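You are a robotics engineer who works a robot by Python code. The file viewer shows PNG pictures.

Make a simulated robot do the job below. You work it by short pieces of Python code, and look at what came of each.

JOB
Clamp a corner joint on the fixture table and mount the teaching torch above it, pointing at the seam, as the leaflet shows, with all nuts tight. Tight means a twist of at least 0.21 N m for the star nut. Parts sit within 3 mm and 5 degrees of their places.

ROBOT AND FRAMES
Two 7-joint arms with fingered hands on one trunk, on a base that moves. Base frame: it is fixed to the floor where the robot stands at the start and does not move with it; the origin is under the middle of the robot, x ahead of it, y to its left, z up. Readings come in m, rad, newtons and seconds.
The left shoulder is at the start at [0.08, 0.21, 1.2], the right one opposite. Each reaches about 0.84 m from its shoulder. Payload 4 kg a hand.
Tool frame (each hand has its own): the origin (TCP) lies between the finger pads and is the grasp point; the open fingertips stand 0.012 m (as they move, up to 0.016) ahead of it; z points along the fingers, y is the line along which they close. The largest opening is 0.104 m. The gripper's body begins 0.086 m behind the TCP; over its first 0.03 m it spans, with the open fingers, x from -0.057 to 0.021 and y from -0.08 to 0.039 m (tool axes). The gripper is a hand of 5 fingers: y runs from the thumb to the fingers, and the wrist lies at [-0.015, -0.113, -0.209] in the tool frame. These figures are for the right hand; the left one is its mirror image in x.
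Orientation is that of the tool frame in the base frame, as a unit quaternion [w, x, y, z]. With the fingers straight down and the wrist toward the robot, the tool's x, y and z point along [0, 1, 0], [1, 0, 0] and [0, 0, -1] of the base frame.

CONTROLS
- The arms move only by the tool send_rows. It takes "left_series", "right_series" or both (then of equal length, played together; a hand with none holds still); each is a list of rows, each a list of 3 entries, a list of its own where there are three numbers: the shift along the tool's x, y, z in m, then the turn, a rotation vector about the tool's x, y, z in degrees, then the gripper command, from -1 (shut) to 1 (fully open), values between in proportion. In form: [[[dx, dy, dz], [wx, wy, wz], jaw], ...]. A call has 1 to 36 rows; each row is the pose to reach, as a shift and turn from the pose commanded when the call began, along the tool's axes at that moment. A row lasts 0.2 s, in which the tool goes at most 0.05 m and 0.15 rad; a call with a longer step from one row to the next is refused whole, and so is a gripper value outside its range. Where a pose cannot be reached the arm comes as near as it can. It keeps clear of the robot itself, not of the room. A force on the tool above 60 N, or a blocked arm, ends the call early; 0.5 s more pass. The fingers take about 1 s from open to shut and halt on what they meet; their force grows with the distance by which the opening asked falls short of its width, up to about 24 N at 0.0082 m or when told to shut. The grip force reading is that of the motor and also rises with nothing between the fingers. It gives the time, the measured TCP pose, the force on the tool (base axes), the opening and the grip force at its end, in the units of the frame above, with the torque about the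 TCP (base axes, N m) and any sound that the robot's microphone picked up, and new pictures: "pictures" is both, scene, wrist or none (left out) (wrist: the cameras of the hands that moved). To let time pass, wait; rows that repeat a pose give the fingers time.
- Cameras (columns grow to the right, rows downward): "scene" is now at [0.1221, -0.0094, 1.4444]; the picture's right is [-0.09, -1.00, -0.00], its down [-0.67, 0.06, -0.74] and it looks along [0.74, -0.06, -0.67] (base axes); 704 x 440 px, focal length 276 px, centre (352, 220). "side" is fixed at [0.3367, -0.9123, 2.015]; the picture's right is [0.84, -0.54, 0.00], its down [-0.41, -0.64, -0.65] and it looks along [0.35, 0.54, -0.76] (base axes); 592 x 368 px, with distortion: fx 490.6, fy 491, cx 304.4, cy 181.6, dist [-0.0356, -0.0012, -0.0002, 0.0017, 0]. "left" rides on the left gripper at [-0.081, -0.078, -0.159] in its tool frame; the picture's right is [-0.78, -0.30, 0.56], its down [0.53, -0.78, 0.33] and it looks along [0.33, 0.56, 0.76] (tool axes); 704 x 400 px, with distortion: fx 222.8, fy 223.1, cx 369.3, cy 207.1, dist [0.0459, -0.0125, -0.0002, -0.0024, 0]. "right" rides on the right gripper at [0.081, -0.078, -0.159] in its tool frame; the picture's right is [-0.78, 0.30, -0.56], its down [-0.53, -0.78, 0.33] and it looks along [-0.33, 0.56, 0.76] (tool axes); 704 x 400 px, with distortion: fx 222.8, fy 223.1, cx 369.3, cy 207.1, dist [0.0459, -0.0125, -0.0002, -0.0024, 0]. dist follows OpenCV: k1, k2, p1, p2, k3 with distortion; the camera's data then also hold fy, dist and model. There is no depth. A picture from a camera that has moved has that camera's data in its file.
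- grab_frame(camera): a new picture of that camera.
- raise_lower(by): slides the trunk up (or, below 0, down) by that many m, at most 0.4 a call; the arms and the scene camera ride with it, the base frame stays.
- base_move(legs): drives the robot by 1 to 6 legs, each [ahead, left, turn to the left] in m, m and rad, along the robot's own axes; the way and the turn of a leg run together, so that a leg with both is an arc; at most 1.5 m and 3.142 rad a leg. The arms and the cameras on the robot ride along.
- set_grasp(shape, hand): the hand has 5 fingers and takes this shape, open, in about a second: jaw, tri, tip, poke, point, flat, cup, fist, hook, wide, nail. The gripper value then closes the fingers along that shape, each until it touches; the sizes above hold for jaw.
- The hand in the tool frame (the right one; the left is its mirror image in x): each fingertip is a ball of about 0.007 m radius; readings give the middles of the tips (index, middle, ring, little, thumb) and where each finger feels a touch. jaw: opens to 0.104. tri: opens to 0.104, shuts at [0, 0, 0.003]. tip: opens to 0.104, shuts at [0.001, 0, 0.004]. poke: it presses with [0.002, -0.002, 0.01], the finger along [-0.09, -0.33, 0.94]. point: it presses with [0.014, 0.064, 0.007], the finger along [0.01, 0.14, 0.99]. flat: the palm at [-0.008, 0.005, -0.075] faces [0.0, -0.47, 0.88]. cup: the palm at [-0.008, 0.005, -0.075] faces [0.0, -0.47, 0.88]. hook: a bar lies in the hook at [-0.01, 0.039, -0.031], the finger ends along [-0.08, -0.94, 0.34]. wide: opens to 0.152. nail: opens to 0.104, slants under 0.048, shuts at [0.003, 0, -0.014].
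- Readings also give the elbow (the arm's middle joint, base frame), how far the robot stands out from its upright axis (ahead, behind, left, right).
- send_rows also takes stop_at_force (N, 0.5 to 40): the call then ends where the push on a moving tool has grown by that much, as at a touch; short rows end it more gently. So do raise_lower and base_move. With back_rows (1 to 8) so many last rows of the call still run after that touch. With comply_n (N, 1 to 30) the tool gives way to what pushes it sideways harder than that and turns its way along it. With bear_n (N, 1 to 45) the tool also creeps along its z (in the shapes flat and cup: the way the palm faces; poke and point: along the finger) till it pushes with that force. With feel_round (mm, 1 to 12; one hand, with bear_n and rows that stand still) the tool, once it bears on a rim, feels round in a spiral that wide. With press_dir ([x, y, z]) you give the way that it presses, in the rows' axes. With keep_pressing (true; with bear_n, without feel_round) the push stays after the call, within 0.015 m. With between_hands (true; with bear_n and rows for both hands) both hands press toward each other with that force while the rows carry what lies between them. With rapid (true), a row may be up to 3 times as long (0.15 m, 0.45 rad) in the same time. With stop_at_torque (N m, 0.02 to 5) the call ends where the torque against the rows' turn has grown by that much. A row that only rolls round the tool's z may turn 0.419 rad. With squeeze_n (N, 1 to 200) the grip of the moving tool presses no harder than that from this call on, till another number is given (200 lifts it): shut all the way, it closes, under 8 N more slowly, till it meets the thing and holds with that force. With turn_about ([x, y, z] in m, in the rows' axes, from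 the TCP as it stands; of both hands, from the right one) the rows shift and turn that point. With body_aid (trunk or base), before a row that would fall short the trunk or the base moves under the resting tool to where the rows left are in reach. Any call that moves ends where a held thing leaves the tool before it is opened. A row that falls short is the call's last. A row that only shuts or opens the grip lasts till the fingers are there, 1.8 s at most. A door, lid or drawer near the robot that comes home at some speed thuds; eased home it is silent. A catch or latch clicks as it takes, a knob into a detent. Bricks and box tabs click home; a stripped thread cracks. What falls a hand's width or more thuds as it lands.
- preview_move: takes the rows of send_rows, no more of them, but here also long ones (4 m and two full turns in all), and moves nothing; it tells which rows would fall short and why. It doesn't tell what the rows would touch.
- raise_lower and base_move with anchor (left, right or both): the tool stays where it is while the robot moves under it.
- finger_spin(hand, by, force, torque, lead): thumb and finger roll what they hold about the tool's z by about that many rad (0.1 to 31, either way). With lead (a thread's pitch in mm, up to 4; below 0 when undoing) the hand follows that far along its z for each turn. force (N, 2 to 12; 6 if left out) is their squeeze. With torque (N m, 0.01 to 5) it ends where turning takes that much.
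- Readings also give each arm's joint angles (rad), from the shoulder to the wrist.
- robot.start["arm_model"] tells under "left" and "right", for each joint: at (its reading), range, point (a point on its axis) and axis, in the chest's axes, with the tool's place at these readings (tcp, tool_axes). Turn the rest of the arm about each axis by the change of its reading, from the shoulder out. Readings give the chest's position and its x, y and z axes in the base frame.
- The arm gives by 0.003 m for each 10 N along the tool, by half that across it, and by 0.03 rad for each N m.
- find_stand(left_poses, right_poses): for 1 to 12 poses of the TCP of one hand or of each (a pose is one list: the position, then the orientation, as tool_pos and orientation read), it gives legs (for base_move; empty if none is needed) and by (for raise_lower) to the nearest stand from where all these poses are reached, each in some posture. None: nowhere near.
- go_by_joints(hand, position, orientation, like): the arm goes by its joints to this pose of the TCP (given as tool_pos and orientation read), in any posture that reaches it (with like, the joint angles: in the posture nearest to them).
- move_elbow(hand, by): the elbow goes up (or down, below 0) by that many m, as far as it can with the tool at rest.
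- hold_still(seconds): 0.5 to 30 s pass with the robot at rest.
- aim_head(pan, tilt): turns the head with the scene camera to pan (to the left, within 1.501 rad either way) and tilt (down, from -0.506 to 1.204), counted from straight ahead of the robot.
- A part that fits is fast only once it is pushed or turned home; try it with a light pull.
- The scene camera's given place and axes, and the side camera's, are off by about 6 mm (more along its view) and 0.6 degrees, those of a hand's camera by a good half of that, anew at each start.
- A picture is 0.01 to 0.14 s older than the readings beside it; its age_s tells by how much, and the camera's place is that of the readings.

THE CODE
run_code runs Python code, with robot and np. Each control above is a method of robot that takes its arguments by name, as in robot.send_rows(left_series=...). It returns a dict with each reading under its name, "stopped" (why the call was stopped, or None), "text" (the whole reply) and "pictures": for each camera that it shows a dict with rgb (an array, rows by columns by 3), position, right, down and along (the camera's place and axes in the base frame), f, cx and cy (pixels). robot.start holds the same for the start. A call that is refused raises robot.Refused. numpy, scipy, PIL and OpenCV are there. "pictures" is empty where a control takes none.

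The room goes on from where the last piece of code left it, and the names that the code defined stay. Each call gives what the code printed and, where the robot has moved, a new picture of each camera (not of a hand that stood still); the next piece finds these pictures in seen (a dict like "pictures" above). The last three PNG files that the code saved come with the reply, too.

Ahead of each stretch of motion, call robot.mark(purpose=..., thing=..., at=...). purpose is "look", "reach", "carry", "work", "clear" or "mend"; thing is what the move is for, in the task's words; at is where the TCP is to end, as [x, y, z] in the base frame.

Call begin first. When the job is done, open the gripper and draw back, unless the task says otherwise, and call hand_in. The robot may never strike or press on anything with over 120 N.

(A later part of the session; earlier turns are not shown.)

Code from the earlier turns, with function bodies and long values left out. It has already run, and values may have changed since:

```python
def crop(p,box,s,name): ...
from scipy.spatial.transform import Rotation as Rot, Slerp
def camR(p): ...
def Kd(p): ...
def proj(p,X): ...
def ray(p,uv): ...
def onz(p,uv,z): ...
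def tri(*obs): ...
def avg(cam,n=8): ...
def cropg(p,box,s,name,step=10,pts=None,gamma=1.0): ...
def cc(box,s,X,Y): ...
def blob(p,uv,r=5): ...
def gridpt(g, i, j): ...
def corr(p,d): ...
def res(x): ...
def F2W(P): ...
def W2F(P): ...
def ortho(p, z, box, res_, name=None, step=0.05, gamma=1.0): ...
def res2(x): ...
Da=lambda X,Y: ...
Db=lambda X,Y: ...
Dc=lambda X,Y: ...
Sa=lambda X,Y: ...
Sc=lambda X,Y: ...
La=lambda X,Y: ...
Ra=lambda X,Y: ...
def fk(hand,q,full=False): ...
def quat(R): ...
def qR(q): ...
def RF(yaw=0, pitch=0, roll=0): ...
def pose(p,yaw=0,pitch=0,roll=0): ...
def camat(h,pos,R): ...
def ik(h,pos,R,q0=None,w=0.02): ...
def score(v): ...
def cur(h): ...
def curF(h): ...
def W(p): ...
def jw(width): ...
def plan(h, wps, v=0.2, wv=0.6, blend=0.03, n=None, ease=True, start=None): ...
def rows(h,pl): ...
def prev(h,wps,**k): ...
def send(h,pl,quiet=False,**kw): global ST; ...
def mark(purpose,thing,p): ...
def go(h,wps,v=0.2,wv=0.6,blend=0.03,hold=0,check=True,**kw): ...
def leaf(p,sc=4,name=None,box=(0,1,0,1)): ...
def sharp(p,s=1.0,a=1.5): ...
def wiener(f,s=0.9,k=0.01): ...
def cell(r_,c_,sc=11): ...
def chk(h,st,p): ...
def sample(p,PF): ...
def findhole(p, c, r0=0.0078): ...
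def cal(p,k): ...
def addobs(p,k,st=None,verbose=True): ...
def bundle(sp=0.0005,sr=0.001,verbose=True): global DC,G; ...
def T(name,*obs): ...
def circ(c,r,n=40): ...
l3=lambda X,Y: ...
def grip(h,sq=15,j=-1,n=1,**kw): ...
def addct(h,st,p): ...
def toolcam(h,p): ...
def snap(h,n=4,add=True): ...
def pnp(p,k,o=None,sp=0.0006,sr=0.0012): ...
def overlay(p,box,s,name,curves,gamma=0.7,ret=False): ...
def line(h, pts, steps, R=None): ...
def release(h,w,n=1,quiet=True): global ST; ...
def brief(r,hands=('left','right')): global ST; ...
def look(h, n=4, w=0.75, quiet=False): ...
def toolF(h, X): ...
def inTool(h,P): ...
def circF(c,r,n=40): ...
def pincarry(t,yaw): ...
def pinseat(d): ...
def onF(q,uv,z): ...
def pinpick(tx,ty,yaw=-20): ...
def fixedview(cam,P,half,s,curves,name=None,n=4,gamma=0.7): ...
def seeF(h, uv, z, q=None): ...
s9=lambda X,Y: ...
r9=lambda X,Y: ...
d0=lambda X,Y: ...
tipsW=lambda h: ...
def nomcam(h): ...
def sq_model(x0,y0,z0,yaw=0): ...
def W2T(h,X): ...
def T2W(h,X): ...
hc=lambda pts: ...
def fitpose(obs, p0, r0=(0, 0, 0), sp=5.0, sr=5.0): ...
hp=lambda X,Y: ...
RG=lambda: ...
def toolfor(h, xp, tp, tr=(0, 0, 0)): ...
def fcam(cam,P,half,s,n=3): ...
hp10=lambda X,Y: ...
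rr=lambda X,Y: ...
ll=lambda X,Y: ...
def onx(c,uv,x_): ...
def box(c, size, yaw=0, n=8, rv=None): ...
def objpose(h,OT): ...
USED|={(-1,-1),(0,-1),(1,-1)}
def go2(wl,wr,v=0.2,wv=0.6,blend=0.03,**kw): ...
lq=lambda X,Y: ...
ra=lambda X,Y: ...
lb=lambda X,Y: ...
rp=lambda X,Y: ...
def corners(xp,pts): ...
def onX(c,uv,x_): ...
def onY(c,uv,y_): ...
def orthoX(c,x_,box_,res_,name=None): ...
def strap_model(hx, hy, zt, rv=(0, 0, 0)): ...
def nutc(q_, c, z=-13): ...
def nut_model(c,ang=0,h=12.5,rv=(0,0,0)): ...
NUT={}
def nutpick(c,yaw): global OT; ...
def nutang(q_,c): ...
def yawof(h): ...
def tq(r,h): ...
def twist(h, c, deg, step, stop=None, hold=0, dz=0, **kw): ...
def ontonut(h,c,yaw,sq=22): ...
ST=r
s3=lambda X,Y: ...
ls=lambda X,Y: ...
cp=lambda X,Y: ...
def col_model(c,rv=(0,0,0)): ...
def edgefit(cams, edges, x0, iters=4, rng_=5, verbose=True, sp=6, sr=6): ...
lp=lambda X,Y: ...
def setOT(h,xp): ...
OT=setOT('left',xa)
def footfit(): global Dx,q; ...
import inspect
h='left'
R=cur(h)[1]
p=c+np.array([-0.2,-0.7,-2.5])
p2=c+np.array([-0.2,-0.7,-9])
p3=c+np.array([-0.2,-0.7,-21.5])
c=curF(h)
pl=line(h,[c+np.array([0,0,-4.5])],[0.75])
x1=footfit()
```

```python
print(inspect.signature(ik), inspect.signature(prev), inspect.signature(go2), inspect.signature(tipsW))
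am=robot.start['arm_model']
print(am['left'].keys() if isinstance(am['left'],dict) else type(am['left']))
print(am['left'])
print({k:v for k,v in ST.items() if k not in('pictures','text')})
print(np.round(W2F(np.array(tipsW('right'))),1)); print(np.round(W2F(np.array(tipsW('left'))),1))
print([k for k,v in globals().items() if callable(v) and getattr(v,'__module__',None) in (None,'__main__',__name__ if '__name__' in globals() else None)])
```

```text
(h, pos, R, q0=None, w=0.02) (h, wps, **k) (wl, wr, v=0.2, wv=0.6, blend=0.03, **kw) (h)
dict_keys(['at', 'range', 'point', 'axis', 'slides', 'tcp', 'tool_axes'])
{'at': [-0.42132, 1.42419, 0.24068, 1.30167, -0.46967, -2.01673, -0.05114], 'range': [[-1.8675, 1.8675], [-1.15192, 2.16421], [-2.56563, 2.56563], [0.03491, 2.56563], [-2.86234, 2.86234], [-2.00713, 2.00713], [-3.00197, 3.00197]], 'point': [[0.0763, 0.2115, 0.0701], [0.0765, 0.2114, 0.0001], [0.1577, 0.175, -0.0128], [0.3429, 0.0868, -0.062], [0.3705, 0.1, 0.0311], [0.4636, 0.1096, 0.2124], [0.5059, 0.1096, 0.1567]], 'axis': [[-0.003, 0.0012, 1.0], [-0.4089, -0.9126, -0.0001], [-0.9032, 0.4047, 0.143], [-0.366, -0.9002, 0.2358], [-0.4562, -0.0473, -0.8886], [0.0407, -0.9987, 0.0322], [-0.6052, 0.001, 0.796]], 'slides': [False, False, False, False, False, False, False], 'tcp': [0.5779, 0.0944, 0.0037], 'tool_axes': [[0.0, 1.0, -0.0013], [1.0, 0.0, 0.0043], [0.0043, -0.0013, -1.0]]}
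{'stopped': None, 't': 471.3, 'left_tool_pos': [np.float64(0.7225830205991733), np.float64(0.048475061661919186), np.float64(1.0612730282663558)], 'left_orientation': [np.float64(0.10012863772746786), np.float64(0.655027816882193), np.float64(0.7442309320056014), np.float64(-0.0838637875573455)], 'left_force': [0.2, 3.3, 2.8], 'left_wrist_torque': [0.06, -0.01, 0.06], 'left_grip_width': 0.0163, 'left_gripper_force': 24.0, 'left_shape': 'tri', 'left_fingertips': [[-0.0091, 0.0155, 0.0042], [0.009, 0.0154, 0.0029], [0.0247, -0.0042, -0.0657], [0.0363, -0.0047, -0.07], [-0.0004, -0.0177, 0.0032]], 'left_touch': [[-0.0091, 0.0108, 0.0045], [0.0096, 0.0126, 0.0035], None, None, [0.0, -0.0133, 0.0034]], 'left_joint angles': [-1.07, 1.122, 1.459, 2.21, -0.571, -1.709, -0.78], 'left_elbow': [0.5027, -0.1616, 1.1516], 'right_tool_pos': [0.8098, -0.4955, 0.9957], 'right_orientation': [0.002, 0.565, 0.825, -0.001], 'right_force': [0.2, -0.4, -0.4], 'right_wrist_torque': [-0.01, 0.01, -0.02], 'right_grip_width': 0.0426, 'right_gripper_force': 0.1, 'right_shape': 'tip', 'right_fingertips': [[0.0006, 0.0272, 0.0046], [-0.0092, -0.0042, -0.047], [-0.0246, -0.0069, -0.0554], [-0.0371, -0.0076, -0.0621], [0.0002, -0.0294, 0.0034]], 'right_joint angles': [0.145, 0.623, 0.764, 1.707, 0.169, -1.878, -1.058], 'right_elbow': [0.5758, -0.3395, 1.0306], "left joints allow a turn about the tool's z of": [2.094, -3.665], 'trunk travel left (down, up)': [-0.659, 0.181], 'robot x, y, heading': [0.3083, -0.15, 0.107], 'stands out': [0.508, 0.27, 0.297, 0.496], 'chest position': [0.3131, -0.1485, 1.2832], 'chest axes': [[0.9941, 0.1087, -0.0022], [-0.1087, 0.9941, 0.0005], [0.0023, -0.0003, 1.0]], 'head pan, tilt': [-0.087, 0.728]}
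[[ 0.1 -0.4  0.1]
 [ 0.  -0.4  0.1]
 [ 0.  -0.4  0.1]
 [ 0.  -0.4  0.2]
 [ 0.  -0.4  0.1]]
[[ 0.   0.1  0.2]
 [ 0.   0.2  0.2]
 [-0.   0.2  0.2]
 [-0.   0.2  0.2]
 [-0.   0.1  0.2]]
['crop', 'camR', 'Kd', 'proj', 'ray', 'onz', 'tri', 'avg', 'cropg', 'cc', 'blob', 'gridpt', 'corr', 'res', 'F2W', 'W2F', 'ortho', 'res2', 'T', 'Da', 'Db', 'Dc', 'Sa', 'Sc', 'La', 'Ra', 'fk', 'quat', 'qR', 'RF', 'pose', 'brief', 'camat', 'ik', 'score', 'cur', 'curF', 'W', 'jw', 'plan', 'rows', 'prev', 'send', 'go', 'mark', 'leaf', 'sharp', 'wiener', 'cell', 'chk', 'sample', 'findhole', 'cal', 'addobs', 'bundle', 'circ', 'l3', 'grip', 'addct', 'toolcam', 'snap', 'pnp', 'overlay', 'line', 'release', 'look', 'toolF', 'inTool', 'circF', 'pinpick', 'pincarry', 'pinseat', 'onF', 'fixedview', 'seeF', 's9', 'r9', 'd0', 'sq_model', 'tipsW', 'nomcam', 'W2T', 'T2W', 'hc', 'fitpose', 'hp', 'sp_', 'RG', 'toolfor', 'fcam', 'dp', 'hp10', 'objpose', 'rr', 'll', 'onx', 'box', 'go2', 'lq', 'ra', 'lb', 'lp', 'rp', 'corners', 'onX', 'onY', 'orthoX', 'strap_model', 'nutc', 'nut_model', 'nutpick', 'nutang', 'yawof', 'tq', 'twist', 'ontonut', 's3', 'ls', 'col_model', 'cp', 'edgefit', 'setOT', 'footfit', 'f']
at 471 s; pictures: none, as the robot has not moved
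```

```python
import dis
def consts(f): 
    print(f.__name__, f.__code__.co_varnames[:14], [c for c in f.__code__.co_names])
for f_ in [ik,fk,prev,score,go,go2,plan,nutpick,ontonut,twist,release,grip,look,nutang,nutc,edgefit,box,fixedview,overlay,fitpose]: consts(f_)
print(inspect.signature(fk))
o=ik('left',W((65,383,23)),RF(0,0,-40)); print(o)
```

```text
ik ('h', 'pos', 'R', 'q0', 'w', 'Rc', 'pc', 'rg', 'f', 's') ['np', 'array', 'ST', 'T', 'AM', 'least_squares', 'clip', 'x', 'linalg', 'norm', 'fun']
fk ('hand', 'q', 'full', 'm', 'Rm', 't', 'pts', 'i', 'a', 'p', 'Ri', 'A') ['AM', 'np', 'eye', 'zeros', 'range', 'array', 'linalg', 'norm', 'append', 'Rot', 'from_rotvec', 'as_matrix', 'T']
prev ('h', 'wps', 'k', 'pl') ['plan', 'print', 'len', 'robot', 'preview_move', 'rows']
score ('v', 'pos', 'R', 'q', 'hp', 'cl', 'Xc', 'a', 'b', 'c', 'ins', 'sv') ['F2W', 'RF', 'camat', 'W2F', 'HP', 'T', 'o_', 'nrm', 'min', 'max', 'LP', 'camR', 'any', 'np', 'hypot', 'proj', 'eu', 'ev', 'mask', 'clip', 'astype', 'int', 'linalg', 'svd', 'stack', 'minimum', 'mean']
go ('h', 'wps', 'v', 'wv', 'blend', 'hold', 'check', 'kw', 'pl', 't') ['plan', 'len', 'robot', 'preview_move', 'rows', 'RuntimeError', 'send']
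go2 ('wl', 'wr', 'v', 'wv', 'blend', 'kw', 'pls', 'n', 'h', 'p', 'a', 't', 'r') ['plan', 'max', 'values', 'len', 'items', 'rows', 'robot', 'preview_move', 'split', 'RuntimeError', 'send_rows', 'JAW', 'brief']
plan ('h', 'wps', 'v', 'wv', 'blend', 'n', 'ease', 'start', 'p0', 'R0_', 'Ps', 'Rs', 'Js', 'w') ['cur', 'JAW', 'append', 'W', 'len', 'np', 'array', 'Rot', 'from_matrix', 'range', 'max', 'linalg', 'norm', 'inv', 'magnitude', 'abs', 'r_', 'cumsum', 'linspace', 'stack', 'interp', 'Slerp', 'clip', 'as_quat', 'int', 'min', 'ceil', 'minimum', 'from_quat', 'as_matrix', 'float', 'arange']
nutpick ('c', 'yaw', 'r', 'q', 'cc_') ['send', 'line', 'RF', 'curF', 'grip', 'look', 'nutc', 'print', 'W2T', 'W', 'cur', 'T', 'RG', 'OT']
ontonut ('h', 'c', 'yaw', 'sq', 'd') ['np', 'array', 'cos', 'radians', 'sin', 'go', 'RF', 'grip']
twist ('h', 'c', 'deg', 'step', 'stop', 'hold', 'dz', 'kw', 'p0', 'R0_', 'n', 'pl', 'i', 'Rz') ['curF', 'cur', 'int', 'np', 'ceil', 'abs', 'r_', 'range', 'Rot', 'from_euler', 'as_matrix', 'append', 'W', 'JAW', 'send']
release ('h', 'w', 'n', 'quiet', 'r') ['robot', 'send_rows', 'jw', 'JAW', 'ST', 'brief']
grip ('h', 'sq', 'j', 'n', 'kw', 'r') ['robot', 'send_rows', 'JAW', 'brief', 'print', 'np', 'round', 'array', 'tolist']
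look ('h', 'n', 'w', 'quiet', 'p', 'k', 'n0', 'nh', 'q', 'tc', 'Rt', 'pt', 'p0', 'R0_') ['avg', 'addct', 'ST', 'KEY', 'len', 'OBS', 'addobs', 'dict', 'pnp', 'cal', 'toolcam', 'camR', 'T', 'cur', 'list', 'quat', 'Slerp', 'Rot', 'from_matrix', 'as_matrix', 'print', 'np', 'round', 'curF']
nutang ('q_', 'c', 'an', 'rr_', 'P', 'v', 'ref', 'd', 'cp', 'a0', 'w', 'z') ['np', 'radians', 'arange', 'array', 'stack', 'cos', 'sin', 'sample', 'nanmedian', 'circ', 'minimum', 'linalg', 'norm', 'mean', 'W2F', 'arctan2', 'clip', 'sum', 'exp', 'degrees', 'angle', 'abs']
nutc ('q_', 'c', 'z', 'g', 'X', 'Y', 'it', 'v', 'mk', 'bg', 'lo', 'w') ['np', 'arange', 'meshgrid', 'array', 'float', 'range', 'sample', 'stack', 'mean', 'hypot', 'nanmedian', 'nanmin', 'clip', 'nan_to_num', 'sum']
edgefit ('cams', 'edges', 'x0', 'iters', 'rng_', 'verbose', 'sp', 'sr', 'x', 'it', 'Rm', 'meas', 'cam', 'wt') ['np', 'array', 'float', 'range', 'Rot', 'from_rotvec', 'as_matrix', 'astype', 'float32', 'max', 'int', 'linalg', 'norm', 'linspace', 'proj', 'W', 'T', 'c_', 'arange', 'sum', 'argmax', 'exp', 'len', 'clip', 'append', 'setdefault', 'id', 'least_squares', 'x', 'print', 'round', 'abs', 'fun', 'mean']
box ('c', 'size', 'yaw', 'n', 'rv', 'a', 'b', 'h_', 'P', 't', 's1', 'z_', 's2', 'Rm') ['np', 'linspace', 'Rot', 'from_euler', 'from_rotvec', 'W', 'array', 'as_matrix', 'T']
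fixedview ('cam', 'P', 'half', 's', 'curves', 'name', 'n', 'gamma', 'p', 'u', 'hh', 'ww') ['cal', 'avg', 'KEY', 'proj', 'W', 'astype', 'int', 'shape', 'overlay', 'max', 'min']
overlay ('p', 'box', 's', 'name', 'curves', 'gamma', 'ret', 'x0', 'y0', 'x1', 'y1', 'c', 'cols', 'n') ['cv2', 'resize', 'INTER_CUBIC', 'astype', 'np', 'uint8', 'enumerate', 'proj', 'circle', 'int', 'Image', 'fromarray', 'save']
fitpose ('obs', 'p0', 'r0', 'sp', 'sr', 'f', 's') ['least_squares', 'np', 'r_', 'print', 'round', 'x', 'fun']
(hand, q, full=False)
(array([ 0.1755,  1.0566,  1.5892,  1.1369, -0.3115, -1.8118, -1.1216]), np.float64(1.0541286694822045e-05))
at 471 s; pictures: none, as the robot has not moved
```

```python
def elb(h,q):
    o=fk(h,q,True)
    Rc=np.array(ST['chest axes']).T; pc=np.array(ST['chest position'])
    pts=o[2]
    return [np.round(W2F(pc+Rc@np.array(pts[i]))*1000) for i in (3,5)]
o=fk('left',np.array(ST['left_joint angles']),True); print(len(o), elb('left',ST['left_joint angles']))
q0=np.array([0.1,0.62,-0.2,1.7,0,-1.8,0.5])
for nm,pp in [('pickW',(65,383,23)),('pickG',(70,325,-2)),('top',(0,150,265)),('low',(0,150,70))]:
    for ypr in [(0,0,-38),(0,0,38),(90,0,0),(-90,0,0)]:
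        if ypr[0]==90: R=RG()@Rot.from_euler('y',-38,degrees=True).as_matrix()@RG().T@RF(90)
        elif ypr[0]==-90: R=RG()@Rot.from_euler('y',-38,degrees=True).as_matrix()@RG().T@RF(-90)
        else: R=RF(*ypr)
        for qq in [q0,np.array(ST['left_joint angles'])]:
            s,e=ik('left',W(pp),R,qq)
            print(nm,ypr,np.round(s,2),round(e,4),elb('left',s))
prev('left',[((10,200,215),RF(0,0,-20),jw(56)),((55,400,110),RF(0,0,-38),jw(56))])
```

```text
3 [array([-238.,  -35.,  247.]), array([-118.,  219.,  354.])]
pickW (0, 0, -38) [ 0.63  0.57  0.28  1.17  0.74 -1.67 -0.55] 0.0 [array([-230.,  292.,  116.]), array([-48., 524., 179.])]
pickW (0, 0, -38) [ 0.15  1.05  1.58  1.17 -0.31 -1.8  -1.13] 0.0 [array([-89., 230., 231.]), array([-48., 524., 179.])]
pickW (0, 0, 38) [ 0.35  0.17 -0.19  1.74 -0.42 -1.13 -0.36] 0.0 [array([-322.,  225.,   80.]), array([-48., 266., 197.])]
pickW (0, 0, 38) [-0.9   0.55  1.47  1.74 -0.57 -0.88 -0.9 ] 0.0 [array([-269.,   76.,  122.]), array([-48., 266., 197.])]
pickW (90, 0, 0) [ 0.25  0.06 -0.04  1.79 -0.56 -1.15  1.64] 0.0 [array([-353.,  211.,   78.]), array([-76., 270., 179.])]
pickW (90, 0, 0) [-0.72  1.29  2.14  1.79 -0.26 -0.38 -0.16] 0.0 [array([-143.,    6.,  306.]), array([-76., 270., 179.])]
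pickW (-90, 0, 0) [ 0.73  0.5   0.05  1.31  0.89 -1.8  -2.35] 0.0 [array([-255.,  295.,  106.]), array([-52., 496., 197.])]
pickW (-90, 0, 0) [ 0.15  0.71  1.04  1.31  0.28 -2.01 -2.69] 0.0 [array([-163.,  222.,  144.]), array([-52., 496., 197.])]
pickG (0, 0, -38) [ 0.53  0.43  0.25  1.28  0.78 -1.55 -0.49] 0.0 [array([-255.,  260.,   98.]), array([-43., 466., 154.])]
pickG (0, 0, -38) [-0.06  0.98  1.66  1.28 -0.22 -1.74 -1.11] 0.0 [array([-102.,  177.,  213.]), array([-43., 466., 154.])]
pickG (0, 0, 38) [ 0.23  0.14 -0.26  1.68 -0.56 -1.15 -0.13] 0.0 [array([-329.,  221.,   79.]), array([-43., 208., 172.])]
pickG (0, 0, 38) [-1.13  0.54  1.54  1.68 -0.77 -0.82 -0.62] 0.0 [array([-302.,   64.,  121.]), array([-43., 208., 172.])]
pickG (90, 0, 0) [ 0.15  0.03 -0.15  1.73 -0.7  -1.2   1.87] 0.0 [array([-362.,  212.,   78.]), array([-71., 212., 154.])]
pickG (90, 0, 0) [-0.86  1.31  2.25  1.73 -0.12 -0.19 -0.22] 0.0 [array([-171.,  -22.,  314.]), array([-71., 212., 154.])]
pickG (-90, 0, 0) [ 0.62  0.37  0.03  1.41  0.88 -1.67 -2.31] 0.0 [array([-277.,  262.,   92.]), array([-47., 438., 172.])]
pickG (-90, 0, 0) [-0.15  0.7   1.32  1.41  0.17 -1.93 -2.75] 0.0 [array([-165.,  163.,  147.]), array([-47., 438., 172.])]
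top (0, 0, -38) [ 0.41  0.67 -0.1   2.14  0.88 -2.01  0.64] 0.0 [array([-194.,  281.,  131.]), array([-113.,  291.,  421.])]
top (0, 0, -38) [-0.75  1.66  1.43  2.14 -0.88 -2.01 -0.94] 0.0 [array([-145.,   -8.,  404.]), array([-113.,  291.,  421.])]
top (0, 0, 38) [-0.8   0.8   0.18  1.96 -1.17 -2.01 -0.52] 0.0 [array([-211.,   63.,  156.]), array([-113.,   33.,  439.])]
top (0, 0, 38) [-1.27  1.    0.76  1.96 -1.48 -1.6  -0.63] 0.0 [array([-291.,  -27.,  204.]), array([-113.,   33.,  439.])]
top (90, 0, 0) [-0.99  0.73  0.34  2.06 -1.42 -2.01  1.35] 0.0 [array([-253.,   52.,  142.]), array([-141.,   37.,  421.])]
top (90, 0, 0) [-1.34  0.89  0.77  2.06 -1.61 -1.7   1.34] 0.0 [array([-313.,  -11.,  179.]), array([-141.,   37.,  421.])]
top (-90, 0, 0) [ 0.43  0.75 -0.23  2.16  1.08 -2.01 -1.08] 0.0 [array([-178.,  294.,  146.]), array([-117.,  263.,  439.])]
top (-90, 0, 0) [-0.9   1.82  1.42  2.16 -1.08 -2.01 -2.91] 0.0 [array([-184.,  -29.,  451.]), array([-117.,  263.,  439.])]
low (0, 0, -38) [ 0.31  0.03  0.01  1.99  0.72 -1.47  0.04] 0.0 [array([-362.,  206.,   78.]), array([-113.,  291.,  226.])]
low (0, 0, -38) [-0.85  1.05  1.93  1.99 -0.12 -1.81 -0.96] 0.0 [array([-190.,    0.,  237.]), array([-113.,  291.,  226.])]
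low (0, 0, 38) [-0.08  0.25 -0.65  1.87 -0.75 -1.81  0.21] 0.0 [array([-289.,  217.,   84.]), array([-113.,   33.,  244.])]
low (0, 0, 38) [-1.66  0.5   1.29  1.87 -1.18 -1.35 -0.1 ] 0.0 [array([-381.,   73.,  113.]), array([-113.,   33.,  244.])]
low (90, 0, 0) [-0.23  0.11 -0.49  1.92 -0.9  -1.89  2.17] 0.0 [array([-332.,  216.,   79.]), array([-141.,   37.,  226.])]
low (90, 0, 0) [-1.87  0.86  1.76  1.92 -1.54 -1.06  1.87] 0.0 [array([-436.,   -4.,  187.]), array([-141.,   37.,  226.])]
low (-90, 0, 0) [ 0.28  0.03 -0.05  2.06  0.77 -1.58 -1.8 ] 0.0 [array([-361.,  208.,   78.]), array([-117.,  263.,  244.])]
low (-90, 0, 0) [-1.15  0.48  1.66  2.06  0.41 -1.85 -2.21] 0.0 [array([-310.,   74.,  114.]), array([-117.,  263.,  244.])]
11 every row is in reach
left fingertips at the last pose, as now bent (base frame): [[0.765, 0.293, 1.012], [0.764, 0.308, 1.002], [0.739, 0.36, 1.046], [0.736, 0.372, 1.042], [0.731, 0.297, 1.007]]
at 471 s; pictures: scene, side
```

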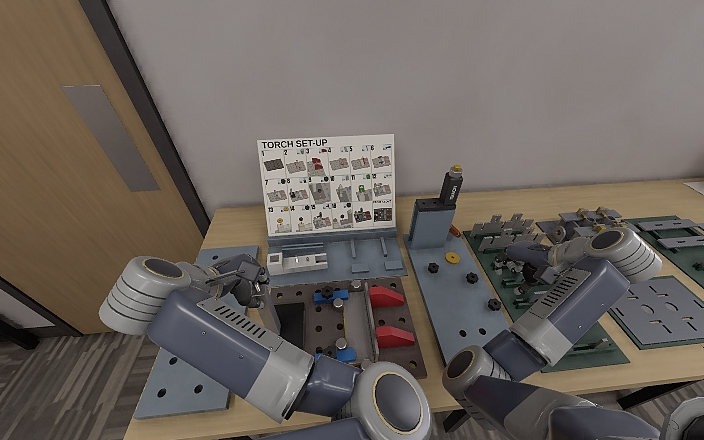

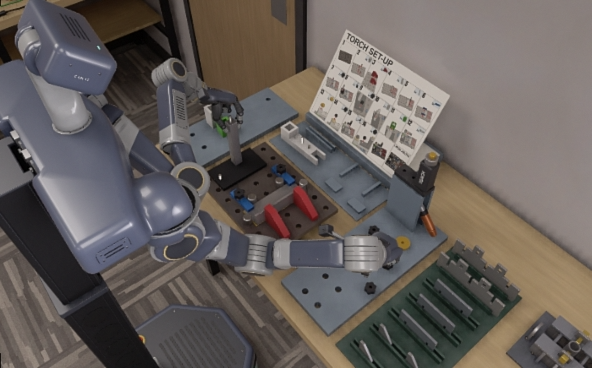

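```python
def best(h,pp,R,dz):
    outs=[]
    sg=1 if h=='left' else -1
    for q0 in [[0.1*sg,0.5,0,1.7,0,-1.5,0.3*sg],[0.3*sg,0.8,-0.8*sg,1.5,0.6*sg,-1.5,0.3*sg],[-0.4*sg,0.8,0.6*sg,1.5,-0.3*sg,-1.5,-0.3*sg]]:
        s,e=ik(h,W(np.array(pp)-np.array([0,0,dz])),R,np.array(q0))
        outs.append((round(e,3),round(s[5],2),round(s[3],2),(elb(h,s)[0]+[0,0,dz]).astype(int).tolist()))
    return outs
for dz in (80,120,160):
    print('dz',dz)
    for nm,h_,pp,R in [('pickW','left',(65,383,23),RF(0,0,-38)),('top','left',(0,150,265),RF(0,0,-38)),('armpick','left',(226,130,-38),RF(0,0,15)),('armtop','left',(0,105,220),RF(0,0,15)),('washer','right',(200,-360,-30),RF(-20)),('nuttop','right',(0,150,225),RF(40)),('nuta','right',(160,-284,-16),RF(0)),('lastL','left',(0,88,200),RF(0))]:
        print(' ',nm,best(h_,pp,R,dz))
```

```text
dz 80
  pickW [(np.float64(0.0), np.float64(-1.52), np.float64(0.94), [-229, 284, 193]), (np.float64(0.0), np.float64(-1.37), np.float64(0.94), [-277, 329, 192]), (np.float64(0.0), np.float64(-1.62), np.float64(0.94), [-170, 252, 221])]
  top [(np.float64(0.0), np.float64(-1.86), np.float64(2.14), [-265, 222, 170]), (np.float64(0.0), np.float64(-1.72), np.float64(2.14), [-285, 281, 174]), (np.float64(0.0), np.float64(-2.01), np.float64(2.14), [-237, 147, 187])]
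  armpick [(np.float64(0.0), np.float64(-0.83), np.float64(0.62), [-167, 187, 221]), (np.float64(0.0), np.float64(-0.86), np.float64(0.62), [-136, 238, 249]), (np.float64(0.0), np.float64(-0.74), np.float64(0.62), [-180, 131, 224])]
  armtop [(np.float64(0.0), np.float64(-2.0), np.float64(2.04), [-234, 192, 182]), (np.float64(0.0), np.float64(-2.01), np.float64(2.04), [-128, 339, 302]), (np.float64(0.0), np.float64(-1.86), np.float64(2.04), [-278, 121, 181])]
  washer [(np.float64(0.0), np.float64(-0.78), np.float64(0.82), [-194, -236, 203]), (np.float64(0.0), np.float64(-0.73), np.float64(0.82), [-163, -177, 226]), (np.float64(0.0), np.float64(-0.78), np.float64(0.82), [-209, -306, 211])]
  nuttop [(np.float64(0.0), np.float64(-1.67), np.float64(1.61), [-206, -100, 219]), (np.float64(0.0), np.float64(-1.62), np.float64(1.61), [-276, -29, 230]), (np.float64(0.0), np.float64(-1.6), np.float64(1.61), [-132, -170, 256])]
  nuta [(np.float64(0.0), np.float64(-0.94), np.float64(1.13), [-242, -218, 178]), (np.float64(0.0), np.float64(-0.94), np.float64(1.13), [-216, -152, 196]), (np.float64(0.0), np.float64(-0.89), np.float64(1.13), [-254, -290, 185])]
  lastL [(np.float64(0.0), np.float64(-1.84), np.float64(2.1), [-267, 200, 170]), (np.float64(0.0), np.float64(-1.86), np.float64(2.1), [-227, 277, 192]), (np.float64(0.0), np.float64(-1.78), np.float64(2.1), [-295, 138, 172])]
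dz 120
  pickW [(np.float64(0.0), np.float64(-1.43), np.float64(0.78), [-227, 288, 236]), (np.float64(0.0), np.float64(-1.29), np.float64(0.78), [-272, 331, 234]), (np.float64(0.0), np.float64(-1.51), np.float64(0.78), [-175, 263, 260])]
  top [(np.float64(0.0), np.float64(-1.72), np.float64(2.11), [-305, 216, 201]), (np.float64(0.0), np.float64(-1.64), np.float64(2.11), [-317, 253, 203]), (np.float64(0.0), np.float64(-1.9), np.float64(2.11), [-268, 126, 222])]
  armpick [(np.float64(0.0), np.float64(-0.68), np.float64(0.38), [-155, 180, 272]), (np.float64(0.0), np.float64(-0.7), np.float64(0.38), [-129, 216, 295]), (np.float64(0.0), np.float64(-0.62), np.float64(0.38), [-165, 142, 272])]
  armtop [(np.float64(0.0), np.float64(-1.85), np.float64(2.01), [-272, 200, 209]), (np.float64(0.0), np.float64(-1.95), np.float64(2.01), [-209, 284, 244]), (np.float64(0.0), np.float64(-1.75), np.float64(2.01), [-303, 148, 208])]
  washer [(np.float64(0.0), np.float64(-0.63), np.float64(0.64), [-189, -241, 247]), (np.float64(0.0), np.float64(-0.58), np.float64(0.64), [-160, -190, 267]), (np.float64(0.0), np.float64(-0.63), np.float64(0.64), [-201, -303, 255])]
  nuttop [(np.float64(0.0), np.float64(-1.56), np.float64(1.59), [-222, -116, 243]), (np.float64(0.0), np.float64(-1.52), np.float64(1.59), [-286, -50, 252]), (np.float64(0.0), np.float64(-1.5), np.float64(1.59), [-149, -180, 277])]
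  nuta [(np.float64(0.0), np.float64(-0.8), np.float64(0.99), [-242, -219, 218]), (np.float64(0.0), np.float64(-0.82), np.float64(0.99), [-216, -158, 235]), (np.float64(0.0), np.float64(-0.75), np.float64(0.99), [-252, -288, 226])]
  lastL [(np.float64(0.0), np.float64(-1.68), np.float64(2.06), [-304, 208, 202]), (np.float64(0.0), np.float64(-1.71), np.float64(2.06), [-275, 262, 212]), (np.float64(0.0), np.float64(-1.64), np.float64(2.06), [-321, 169, 202])]
dz 160
  pickW [(np.float64(0.0), np.float64(-1.32), np.float64(0.57), [-220, 300, 283]), (np.float64(0.0), np.float64(-1.21), np.float64(0.57), [-260, 336, 280]), (np.float64(0.0), np.float64(-1.38), np.float64(0.57), [-178, 282, 303])]
  top [(np.float64(0.0), np.float64(-1.58), np.float64(2.05), [-338, 210, 238]), (np.float64(0.0), np.float64(-1.55), np.float64(2.05), [-344, 227, 238]), (np.float64(0.0), np.float64(-1.64), np.float64(2.05), [-329, 185, 240])]
  armpick [(np.float64(0.037), np.float64(-0.45), np.float64(0.03), [-133, 168, 335]), (np.float64(0.037), np.float64(-0.45), np.float64(0.03), [-122, 177, 345]), (np.float64(0.037), np.float64(-0.44), np.float64(0.03), [-137, 157, 333])]
  armtop [(np.float64(0.0), np.float64(-1.7), np.float64(1.96), [-304, 207, 242]), (np.float64(0.0), np.float64(-1.8), np.float64(1.97), [-251, 277, 263]), (np.float64(0.0), np.float64(-1.64), np.float64(1.96), [-325, 173, 241])]
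  washer [(np.float64(0.0), np.float64(-0.45), np.float64(0.39), [-175, -251, 298]), (np.float64(0.0), np.float64(-0.41), np.float64(0.39), [-151, -212, 313]), (np.float64(0.0), np.float64(-0.45), np.float64(0.39), [-182, -297, 305])]
  nuttop [(np.float64(0.0), np.float64(-1.44), np.float64(1.55), [-237, -130, 272]), (np.float64(0.0), np.float64(-1.41), np.float64(1.55), [-295, -70, 278]), (np.float64(0.0), np.float64(-1.4), np.float64(1.55), [-167, -189, 301])]
  nuta [(np.float64(0.0), np.float64(-0.66), np.float64(0.83), [-236, -222, 261]), (np.float64(0.0), np.float64(-0.68), np.float64(0.83), [-210, -166, 276]), (np.float64(0.0), np.float64(-0.61), np.float64(0.83), [-244, -288, 268])]
  lastL [(np.float64(0.0), np.float64(-1.52), np.float64(2.0), [-335, 213, 238]), (np.float64(0.0), np.float64(-1.54), np.float64(2.0), [-322, 239, 241]), (np.float64(0.0), np.float64(-1.5), np.float64(2.0), [-343, 194, 238])]
at 471 s; pictures: none, as the robot has not moved
```

```python
qe=look('right',4)
ce=nutc(qe,NUT['e'],-13); print(ce); print(nutang(qe,(ce[0],ce[1],-13.2)))
mark('clear','column foot',(2,151,257))
r=release('left',56)
r=robot.raise_lower(by=0.10); brief(r)
print(r['text'][:1500])
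```

```text
look 3 holes; cam-reading [-0.7 -0.1 -1.7] -> F [  29.5 -399.3   89.7]
[  28.6467 -405.7159]
(np.float64(28.535895095668735), np.float64(4.105690665621876))
t 475.7
  L F [  1.5 150.9 257.5] ypr [  0.9   0.1 -15.1] f [-0.4, -0.3, -0.5] tq [0.01, -0.01, -0.01] w 56.8 gf 0.1
  R F [  30.  -399.6  188.8] ypr [15.  -0.1 -0.2] f [0.0, -0.1, 0.3] tq [0.0, -0.01, -0.01] w 42.6 gf 0.0
t: 475.7
left_tool_pos: [0.7222, 0.0484, 1.1622]
left_orientation: [0.099, 0.656, 0.743, -0.086]
left_force: [-0.4, -0.3, -0.5]
left_wrist_torque: [0.01, -0.01, -0.01]
left_grip_width: 0.0568
left_gripper_force: 0.1
left_shape: tri
left_fingertips: [[-0.0078, 0.0348, 0.0037], [0.0086, 0.0344, 0.0039], [0.0246, -0.0068, -0.0552], [0.0363, -0.0093, -0.0617], [-0.0004, -0.0355, 0.0028]]
left_joint angles: [-1.059, 1.126, 1.452, 2.206, -0.576, -1.719, -0.782]
left_elbow: [0.5064, -0.1625, 1.2518]
right_tool_pos: [0.8098, -0.4958, 1.0935]
right_orientation: [0.001, 0.565, 0.825, -0.002]
right_force: [0.0, -0.1, 0.3]
right_wrist_torque: [0.0, -0.01, -0.01]
right_grip_width: 0.0426
right_gripper_force: 0.0
right_shape: tip
right_fingertips: [[0.0006, 0.0272, 0.0046], [-0.0092, -0.0042, -0.047], [-0.0246, -0.0069, -0.0554], [-0.0371, -0.0076, -0.0621], [0.0002, -0.0294, 0.0034]]
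right_joint angles: [0.141, 0.627, 0.768, 1.705, 0.164, -1.88, -1.059]
right_elbow: [0.5788, -0.3407, 1.131]
trunk travel left (down, up): [-0.759, 0.081]
robot x, y, heading: [0.3083, -0.15, 0.107]
stands out: [0.509, 0.27, 0.297, 0.497]
chest position: [0.3136, -0.1505, 1.3827]
chest axes: [[0.9941, 0.1086, -0.0024], [-0.1086, 0.9941, 0.001], [0.0025, -0.0007, 1.0]]
head pan, tilt: [-0.087, 0.728]
at 476 s; pictures: scene, right, left, side
```

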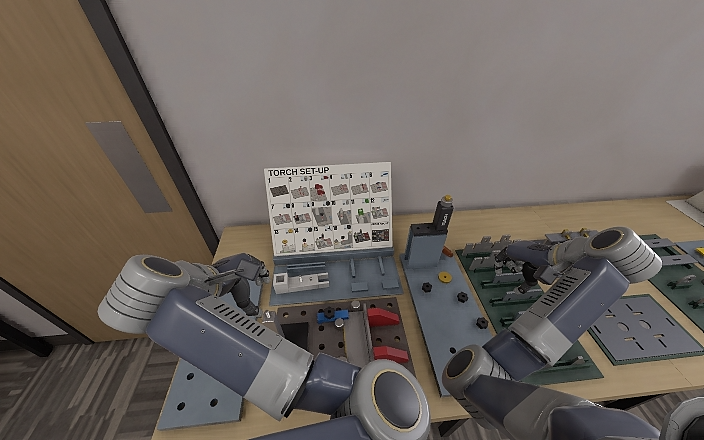

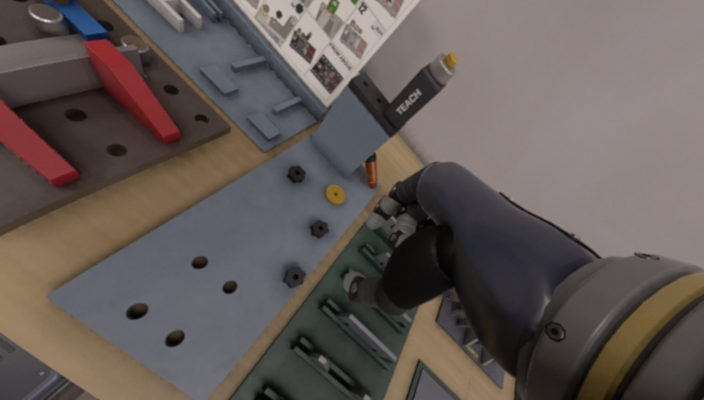

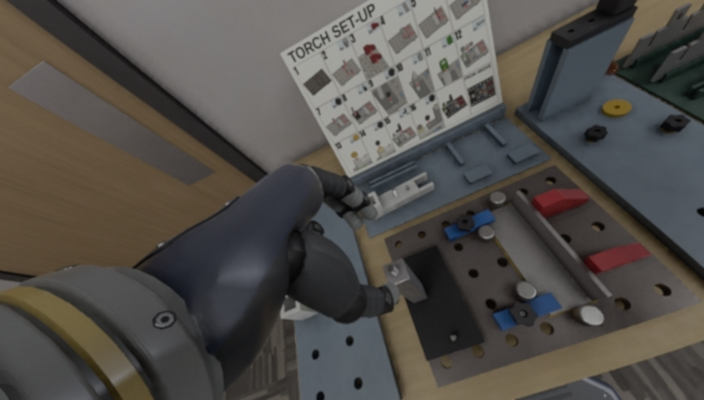

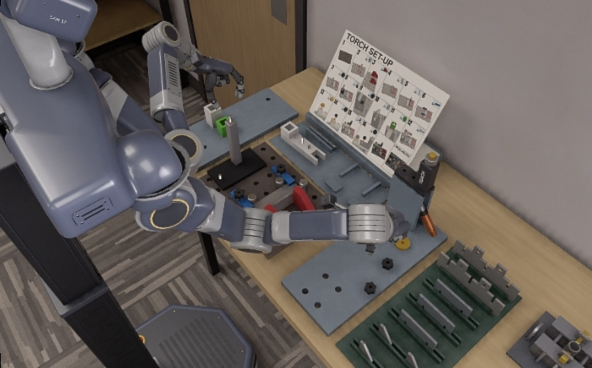

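```python
for ij in [(0,2),(1,2),(-1,2),(0,3),(1,3),(-1,3)]: USED.add(ij)
qT=look('right',6); qV=look('left',6); DV=cal(avg('side',6),'D')
def fkF(h,q):
    o=fk(h,np.array(q)); Rc=np.array(ST['chest axes']).T; pc=np.array(ST['chest position'])
    return W2F(pc+Rc@np.array(o[0]))*1000
qa=np.array(ST['left_joint angles']); print(fkF('left',qa))
Rs=RF(0,0,-38)
qb,e=ik('left',W((50,415,105)),Rs,np.array([0.55,0.55,0.2,1.3,0.7,-1.6,-0.4])); print(qb,e,elb('left',qb))
for t in np.linspace(0,1,9): 
    q_=qa+(qb-qa)*t; print(np.round(fkF('left',q_)),elb('left',q_))
fixedview(DV,(65,350,0),28,14,[box((65,383,0.5),(40,40,70),0),box((70,325,-13.5),(40,40,42),0)],'a.png')
```

```text
look 3 holes; cam-reading [ 0.5 -0.3  0.2] -> F [  30.3 -399.8  188.9]
  look 5 holes; cam-reading [ 0.4 -0.1 -0.7] -> F [  1.8 150.8 257. ]
[ -0.4652 151.2274 257.6699]
[ 0.741   0.6073  0.2527  1.0463  0.7488 -1.6711 -0.651 ] 2.8185341146600696e-06 [array([-232.,  310.,  221.]), array([-63., 556., 261.])]
[ -0. 151. 258.] [array([-235.,  -36.,  347.]), array([-116.,  218.,  455.])]
[ 62. 184. 282.] [array([-190.,    4.,  327.]), array([-79., 248., 464.])]
[106. 221. 295.] [array([-157.,   52.,  308.]), array([-46., 282., 468.])]
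[135. 258. 293.] [array([-139.,  105.,  291.]), array([-20., 321., 463.])]
[148. 296. 275.] [array([-135.,  159.,  274.]), array([ -1., 365., 447.])]
[146. 334. 242.] [array([-144.,  209.,  259.]), array([  7., 414., 419.])]
[127. 368. 199.] [array([-166.,  253.,  245.]), array([  1., 465., 377.])]
[ 94. 396. 152.] [array([-196.,  287.,  232.]), array([-22., 515., 323.])]
[ 50. 415. 105.] [array([-232.,  310.,  221.]), array([-63., 556., 261.])]
Traceback (most recent call last):
  File "code110", line 11, in <module>
    fixedview(DV,(65,350,0),28,14,[box((65,383,0.5),(40,40,70),0),box((70,325,-13.5),(40,40,42),0)],'a.png')
    ~~~~~~~~~^^^^^^^^^^^^^^^^^^^^^^^^^^^^^^^^^^^^^^^^^^^^^^^^^^^^^^^^^^^^^^^^^^^^^^^^^^^^^^^^^^^^^^^^^^^^^^^
  File "code28", line 10, in fixedview
    p=cal(avg(cam,n),KEY[cam]); u=proj(p,W(P))[0].astype(int); hh,ww=p['rgb'].shape[:2]
          ~~~^^^^^^^
  File "code2", line 31, in avg
    ps=[robot.grab_frame(camera=cam)['pictures'][cam] for i in range(n)]
        ~~~~~~~~~~~~~~~~^^^^^^^^^^^^
Refused: Expecting ',' delimiter: line 1 column 200001 (char 200000)
at 476 s; pictures: none, as the robot has not moved
```

```python
fixedview('side',(65,350,0),28,14,[box((65,383,0.5),(40,40,70),0),box((70,325,-13.5),(40,40,42),0)],'a.png')
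fixedview('side',(0,140,80),45,9,[col_model((0,150,12))],'b.png')
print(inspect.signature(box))
```

```text
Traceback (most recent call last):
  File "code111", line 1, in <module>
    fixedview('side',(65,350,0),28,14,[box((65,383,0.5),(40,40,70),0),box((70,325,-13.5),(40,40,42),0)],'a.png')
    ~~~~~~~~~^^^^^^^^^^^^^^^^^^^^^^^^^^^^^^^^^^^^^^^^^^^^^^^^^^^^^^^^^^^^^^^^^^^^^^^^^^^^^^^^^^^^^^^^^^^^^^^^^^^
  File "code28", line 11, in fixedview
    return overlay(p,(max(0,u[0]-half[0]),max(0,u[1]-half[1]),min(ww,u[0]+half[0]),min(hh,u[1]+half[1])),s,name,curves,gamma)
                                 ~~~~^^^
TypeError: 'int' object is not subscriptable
at 476 s; pictures: none, as the robot has not moved
```

```python
fixedview('side',(65,350,0),(28,28),14,[box((65,383,0.5),(40,40,70),0),box((70,325,-13.5),(40,40,42),0)],'a.png')
fixedview('side',(0,140,80),(45,45),9,[col_model((0,150,12))],'b.png')
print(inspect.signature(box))
```

```text
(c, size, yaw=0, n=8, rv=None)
at 476 s; pictures: a.png, b.png
```

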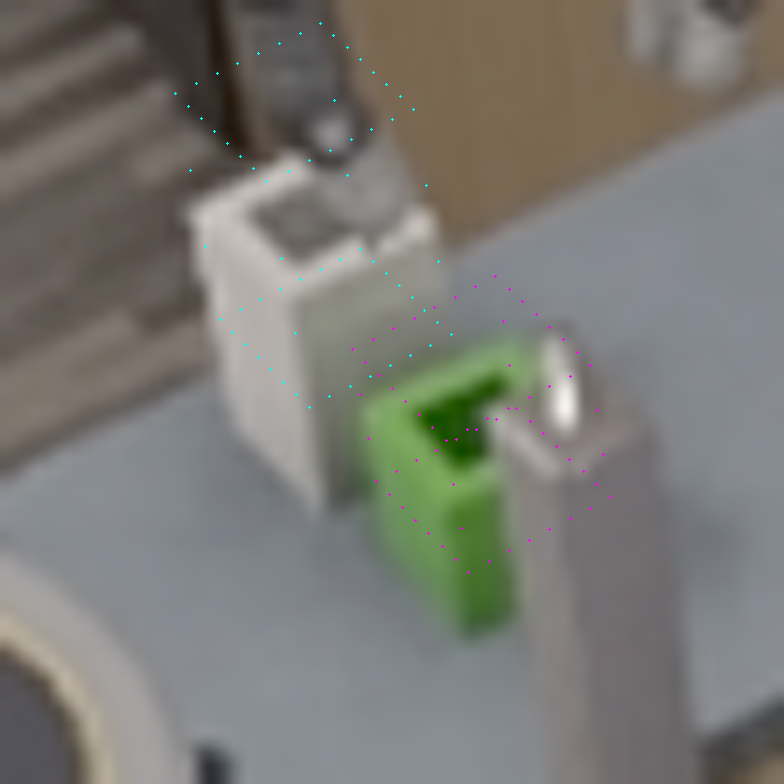

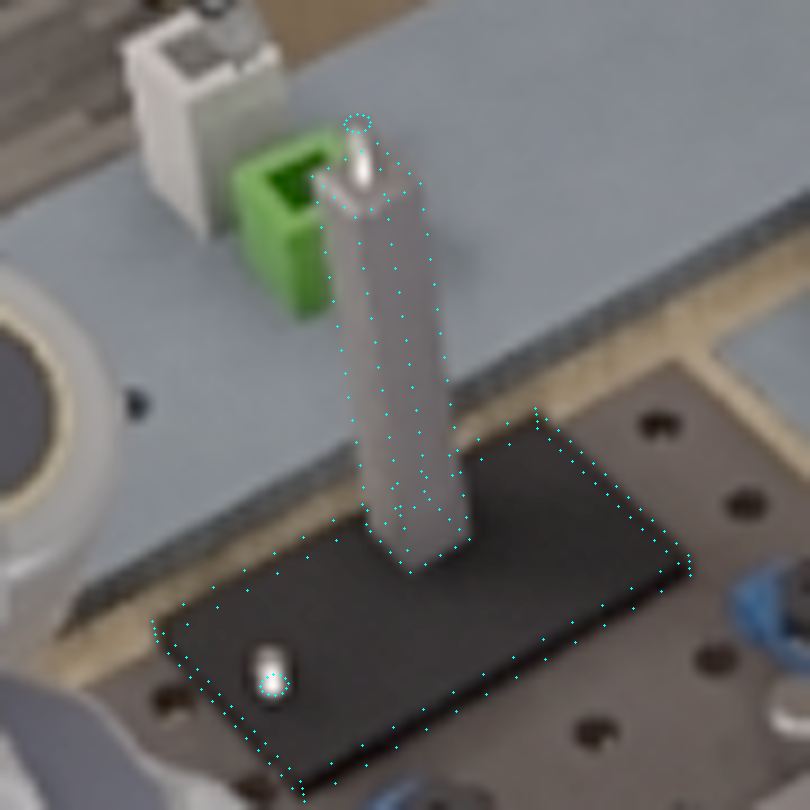

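```python
mark('reach','star nut for the column foot',(28.6,-405.7,8))
r=go2([((30,300,215),RF(0,0,-28),jw(58)),((62,405,95),Rs,jw(58))],[((28.6,-405.7,60),RF(0),jw(42)),((28.6,-405.7,8),RF(-1.5),jw(42))],v=0.18)
print(np.round(W2F(np.array(ST['left_elbow']))*1000),ST['left_joint angles'])
qe=look('right',4)
ce=nutc(qe,NUT['e'],-13); print(ce); print(nutang(qe,(ce[0],ce[1],-13.2)))
```

```text
t 478.7
  L F [ 60.3 407.2  95.7] ypr [  0.3  -0.2 -38. ] f [0.3, -0.4, -0.2] tq [0.0, -0.01, 0.01] w 58.0 gf 0.1
  R F [  29.7 -402.8   10.8] ypr [-1.2  0.1 -0.3] f [-1.2, 0.0, -0.1] tq [-0.02, 0.0, 0.01] w 42.6 gf 0.0
[-101.  253.  321.] [0.264, 1.011, 1.552, 1.037, -0.288, -1.752, -1.164]
  look 0 holes; cam-reading [-1.7 -1.5 -0.7] -> F [  28.8 -403.4   10.4]
[  28.3271 -405.5654]
(np.float64(29.40031992522739), np.float64(4.119340964874722))
at 479 s; pictures: scene, right, left, side
```

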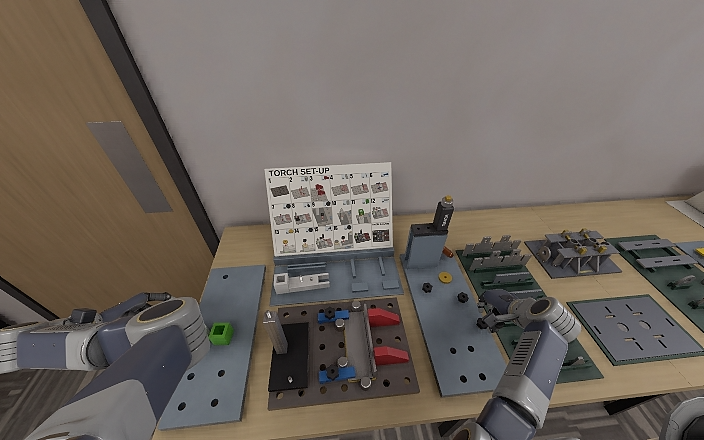

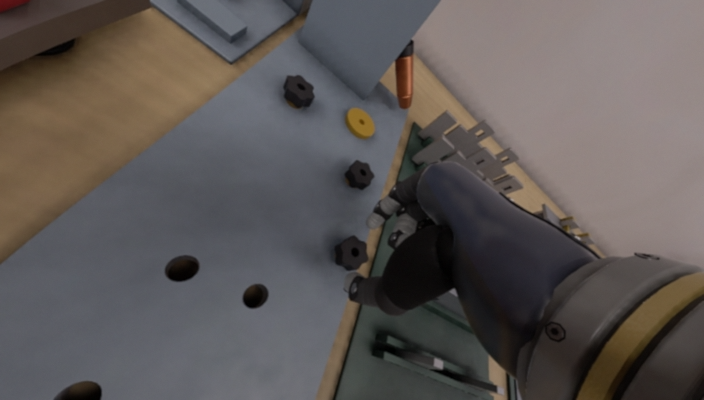

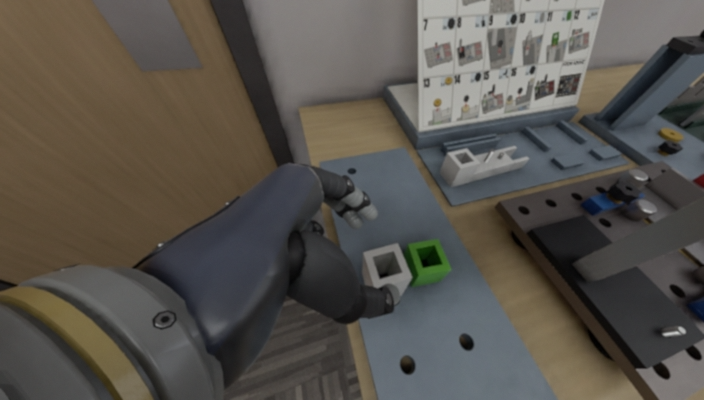

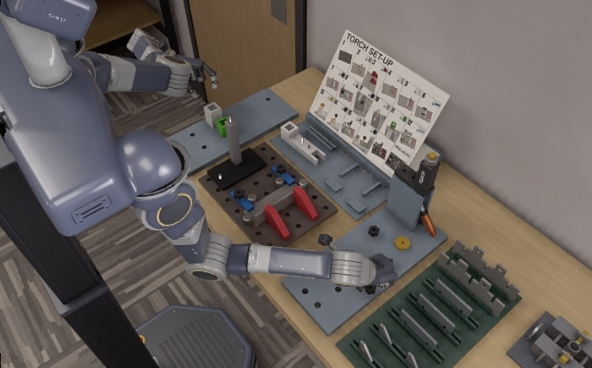

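```python
h='right'
nutpick((28.4,-405.6),-1.0)
print(OT[h] if isinstance(OT,dict) else OT)
```

```text
t 481.9
  R F [  28.1 -407.3  -16.7] ypr [-1.3  0.1  0.4] f [-0.1, -0.1, 0.3] tq [0.05, 0.03, -0.04] w 27.8 gf 11.5
  > right_touch: [[0.0022, 0.0145, 0.0047], -, -, -, [0.0026, -0.0177, 0.0031]]
  tips [[0.2, 18.7, 4.2], [-8.2, -4.2, -48.4], [0.1, -22.7, 2.8]]
  look 0 holes; cam-reading [-1.   0.3  0.6] -> F [  27.6 -407.1  -16.4]
nut [  24.6467 -404.5035] tcp [  27.6404 -407.091   -16.4212]
(array([ 0.0025, -0.003 , -0.0032]), array([[ 0.0225,  0.9997,  0.0056],
       [ 0.9997, -0.0225,  0.0012],
       [ 0.0013,  0.0055, -1.    ]]))
at 482 s; pictures: scene, right, side
```

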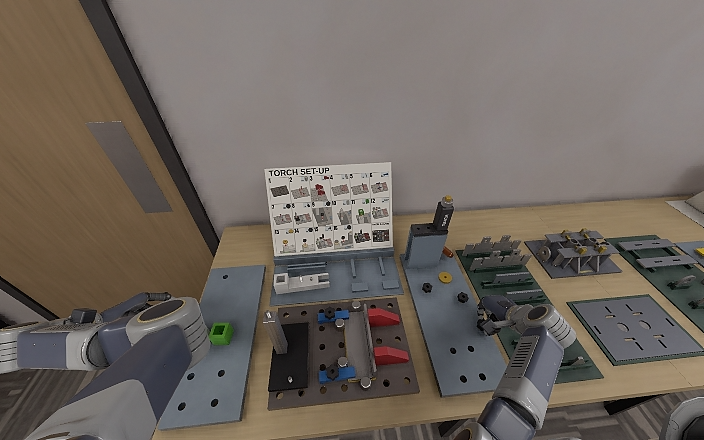

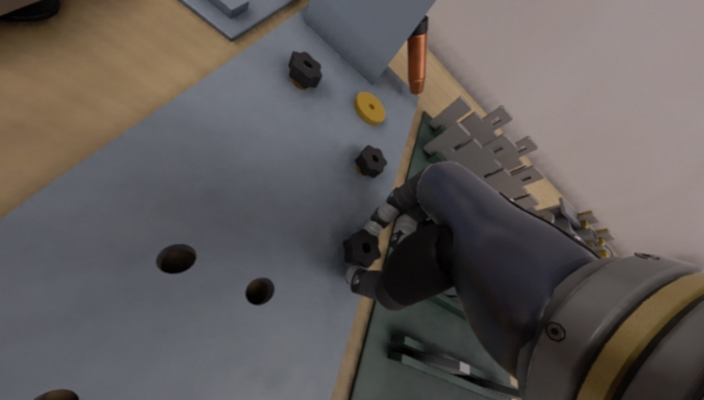

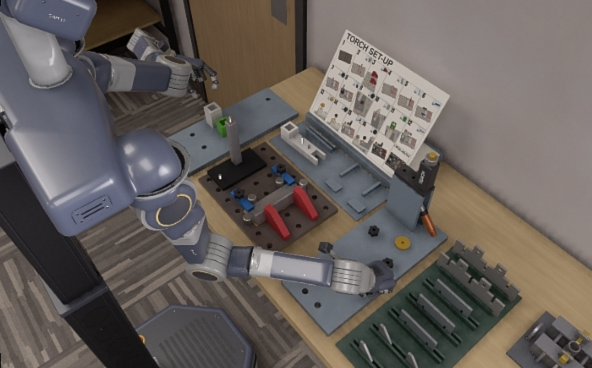

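```python
q=look('right',6)
u=proj(q,W((26,-405,-15)))[0].astype(int)
tp=tipsW('right')
cn=nutc(q,(26,-405),-13); print(cn, nutang(q,(cn[0],cn[1],-13.2)), curF('right'))
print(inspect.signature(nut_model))
overlay(q,(u[0]-40,u[1]-45,u[0]+40,u[1]+45),9,'a.png',[circF((cn[0],cn[1],-13.2),15.5),circF((cn[0],cn[1],-13.2),4),np.array(tp)[[0,4]],np.array([cur('right')[0]])],gamma=.5)
```

```text
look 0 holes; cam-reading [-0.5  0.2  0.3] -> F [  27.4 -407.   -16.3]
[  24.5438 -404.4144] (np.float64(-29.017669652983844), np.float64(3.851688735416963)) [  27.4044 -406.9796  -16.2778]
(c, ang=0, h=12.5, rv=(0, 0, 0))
at 482 s; pictures: a.png
```

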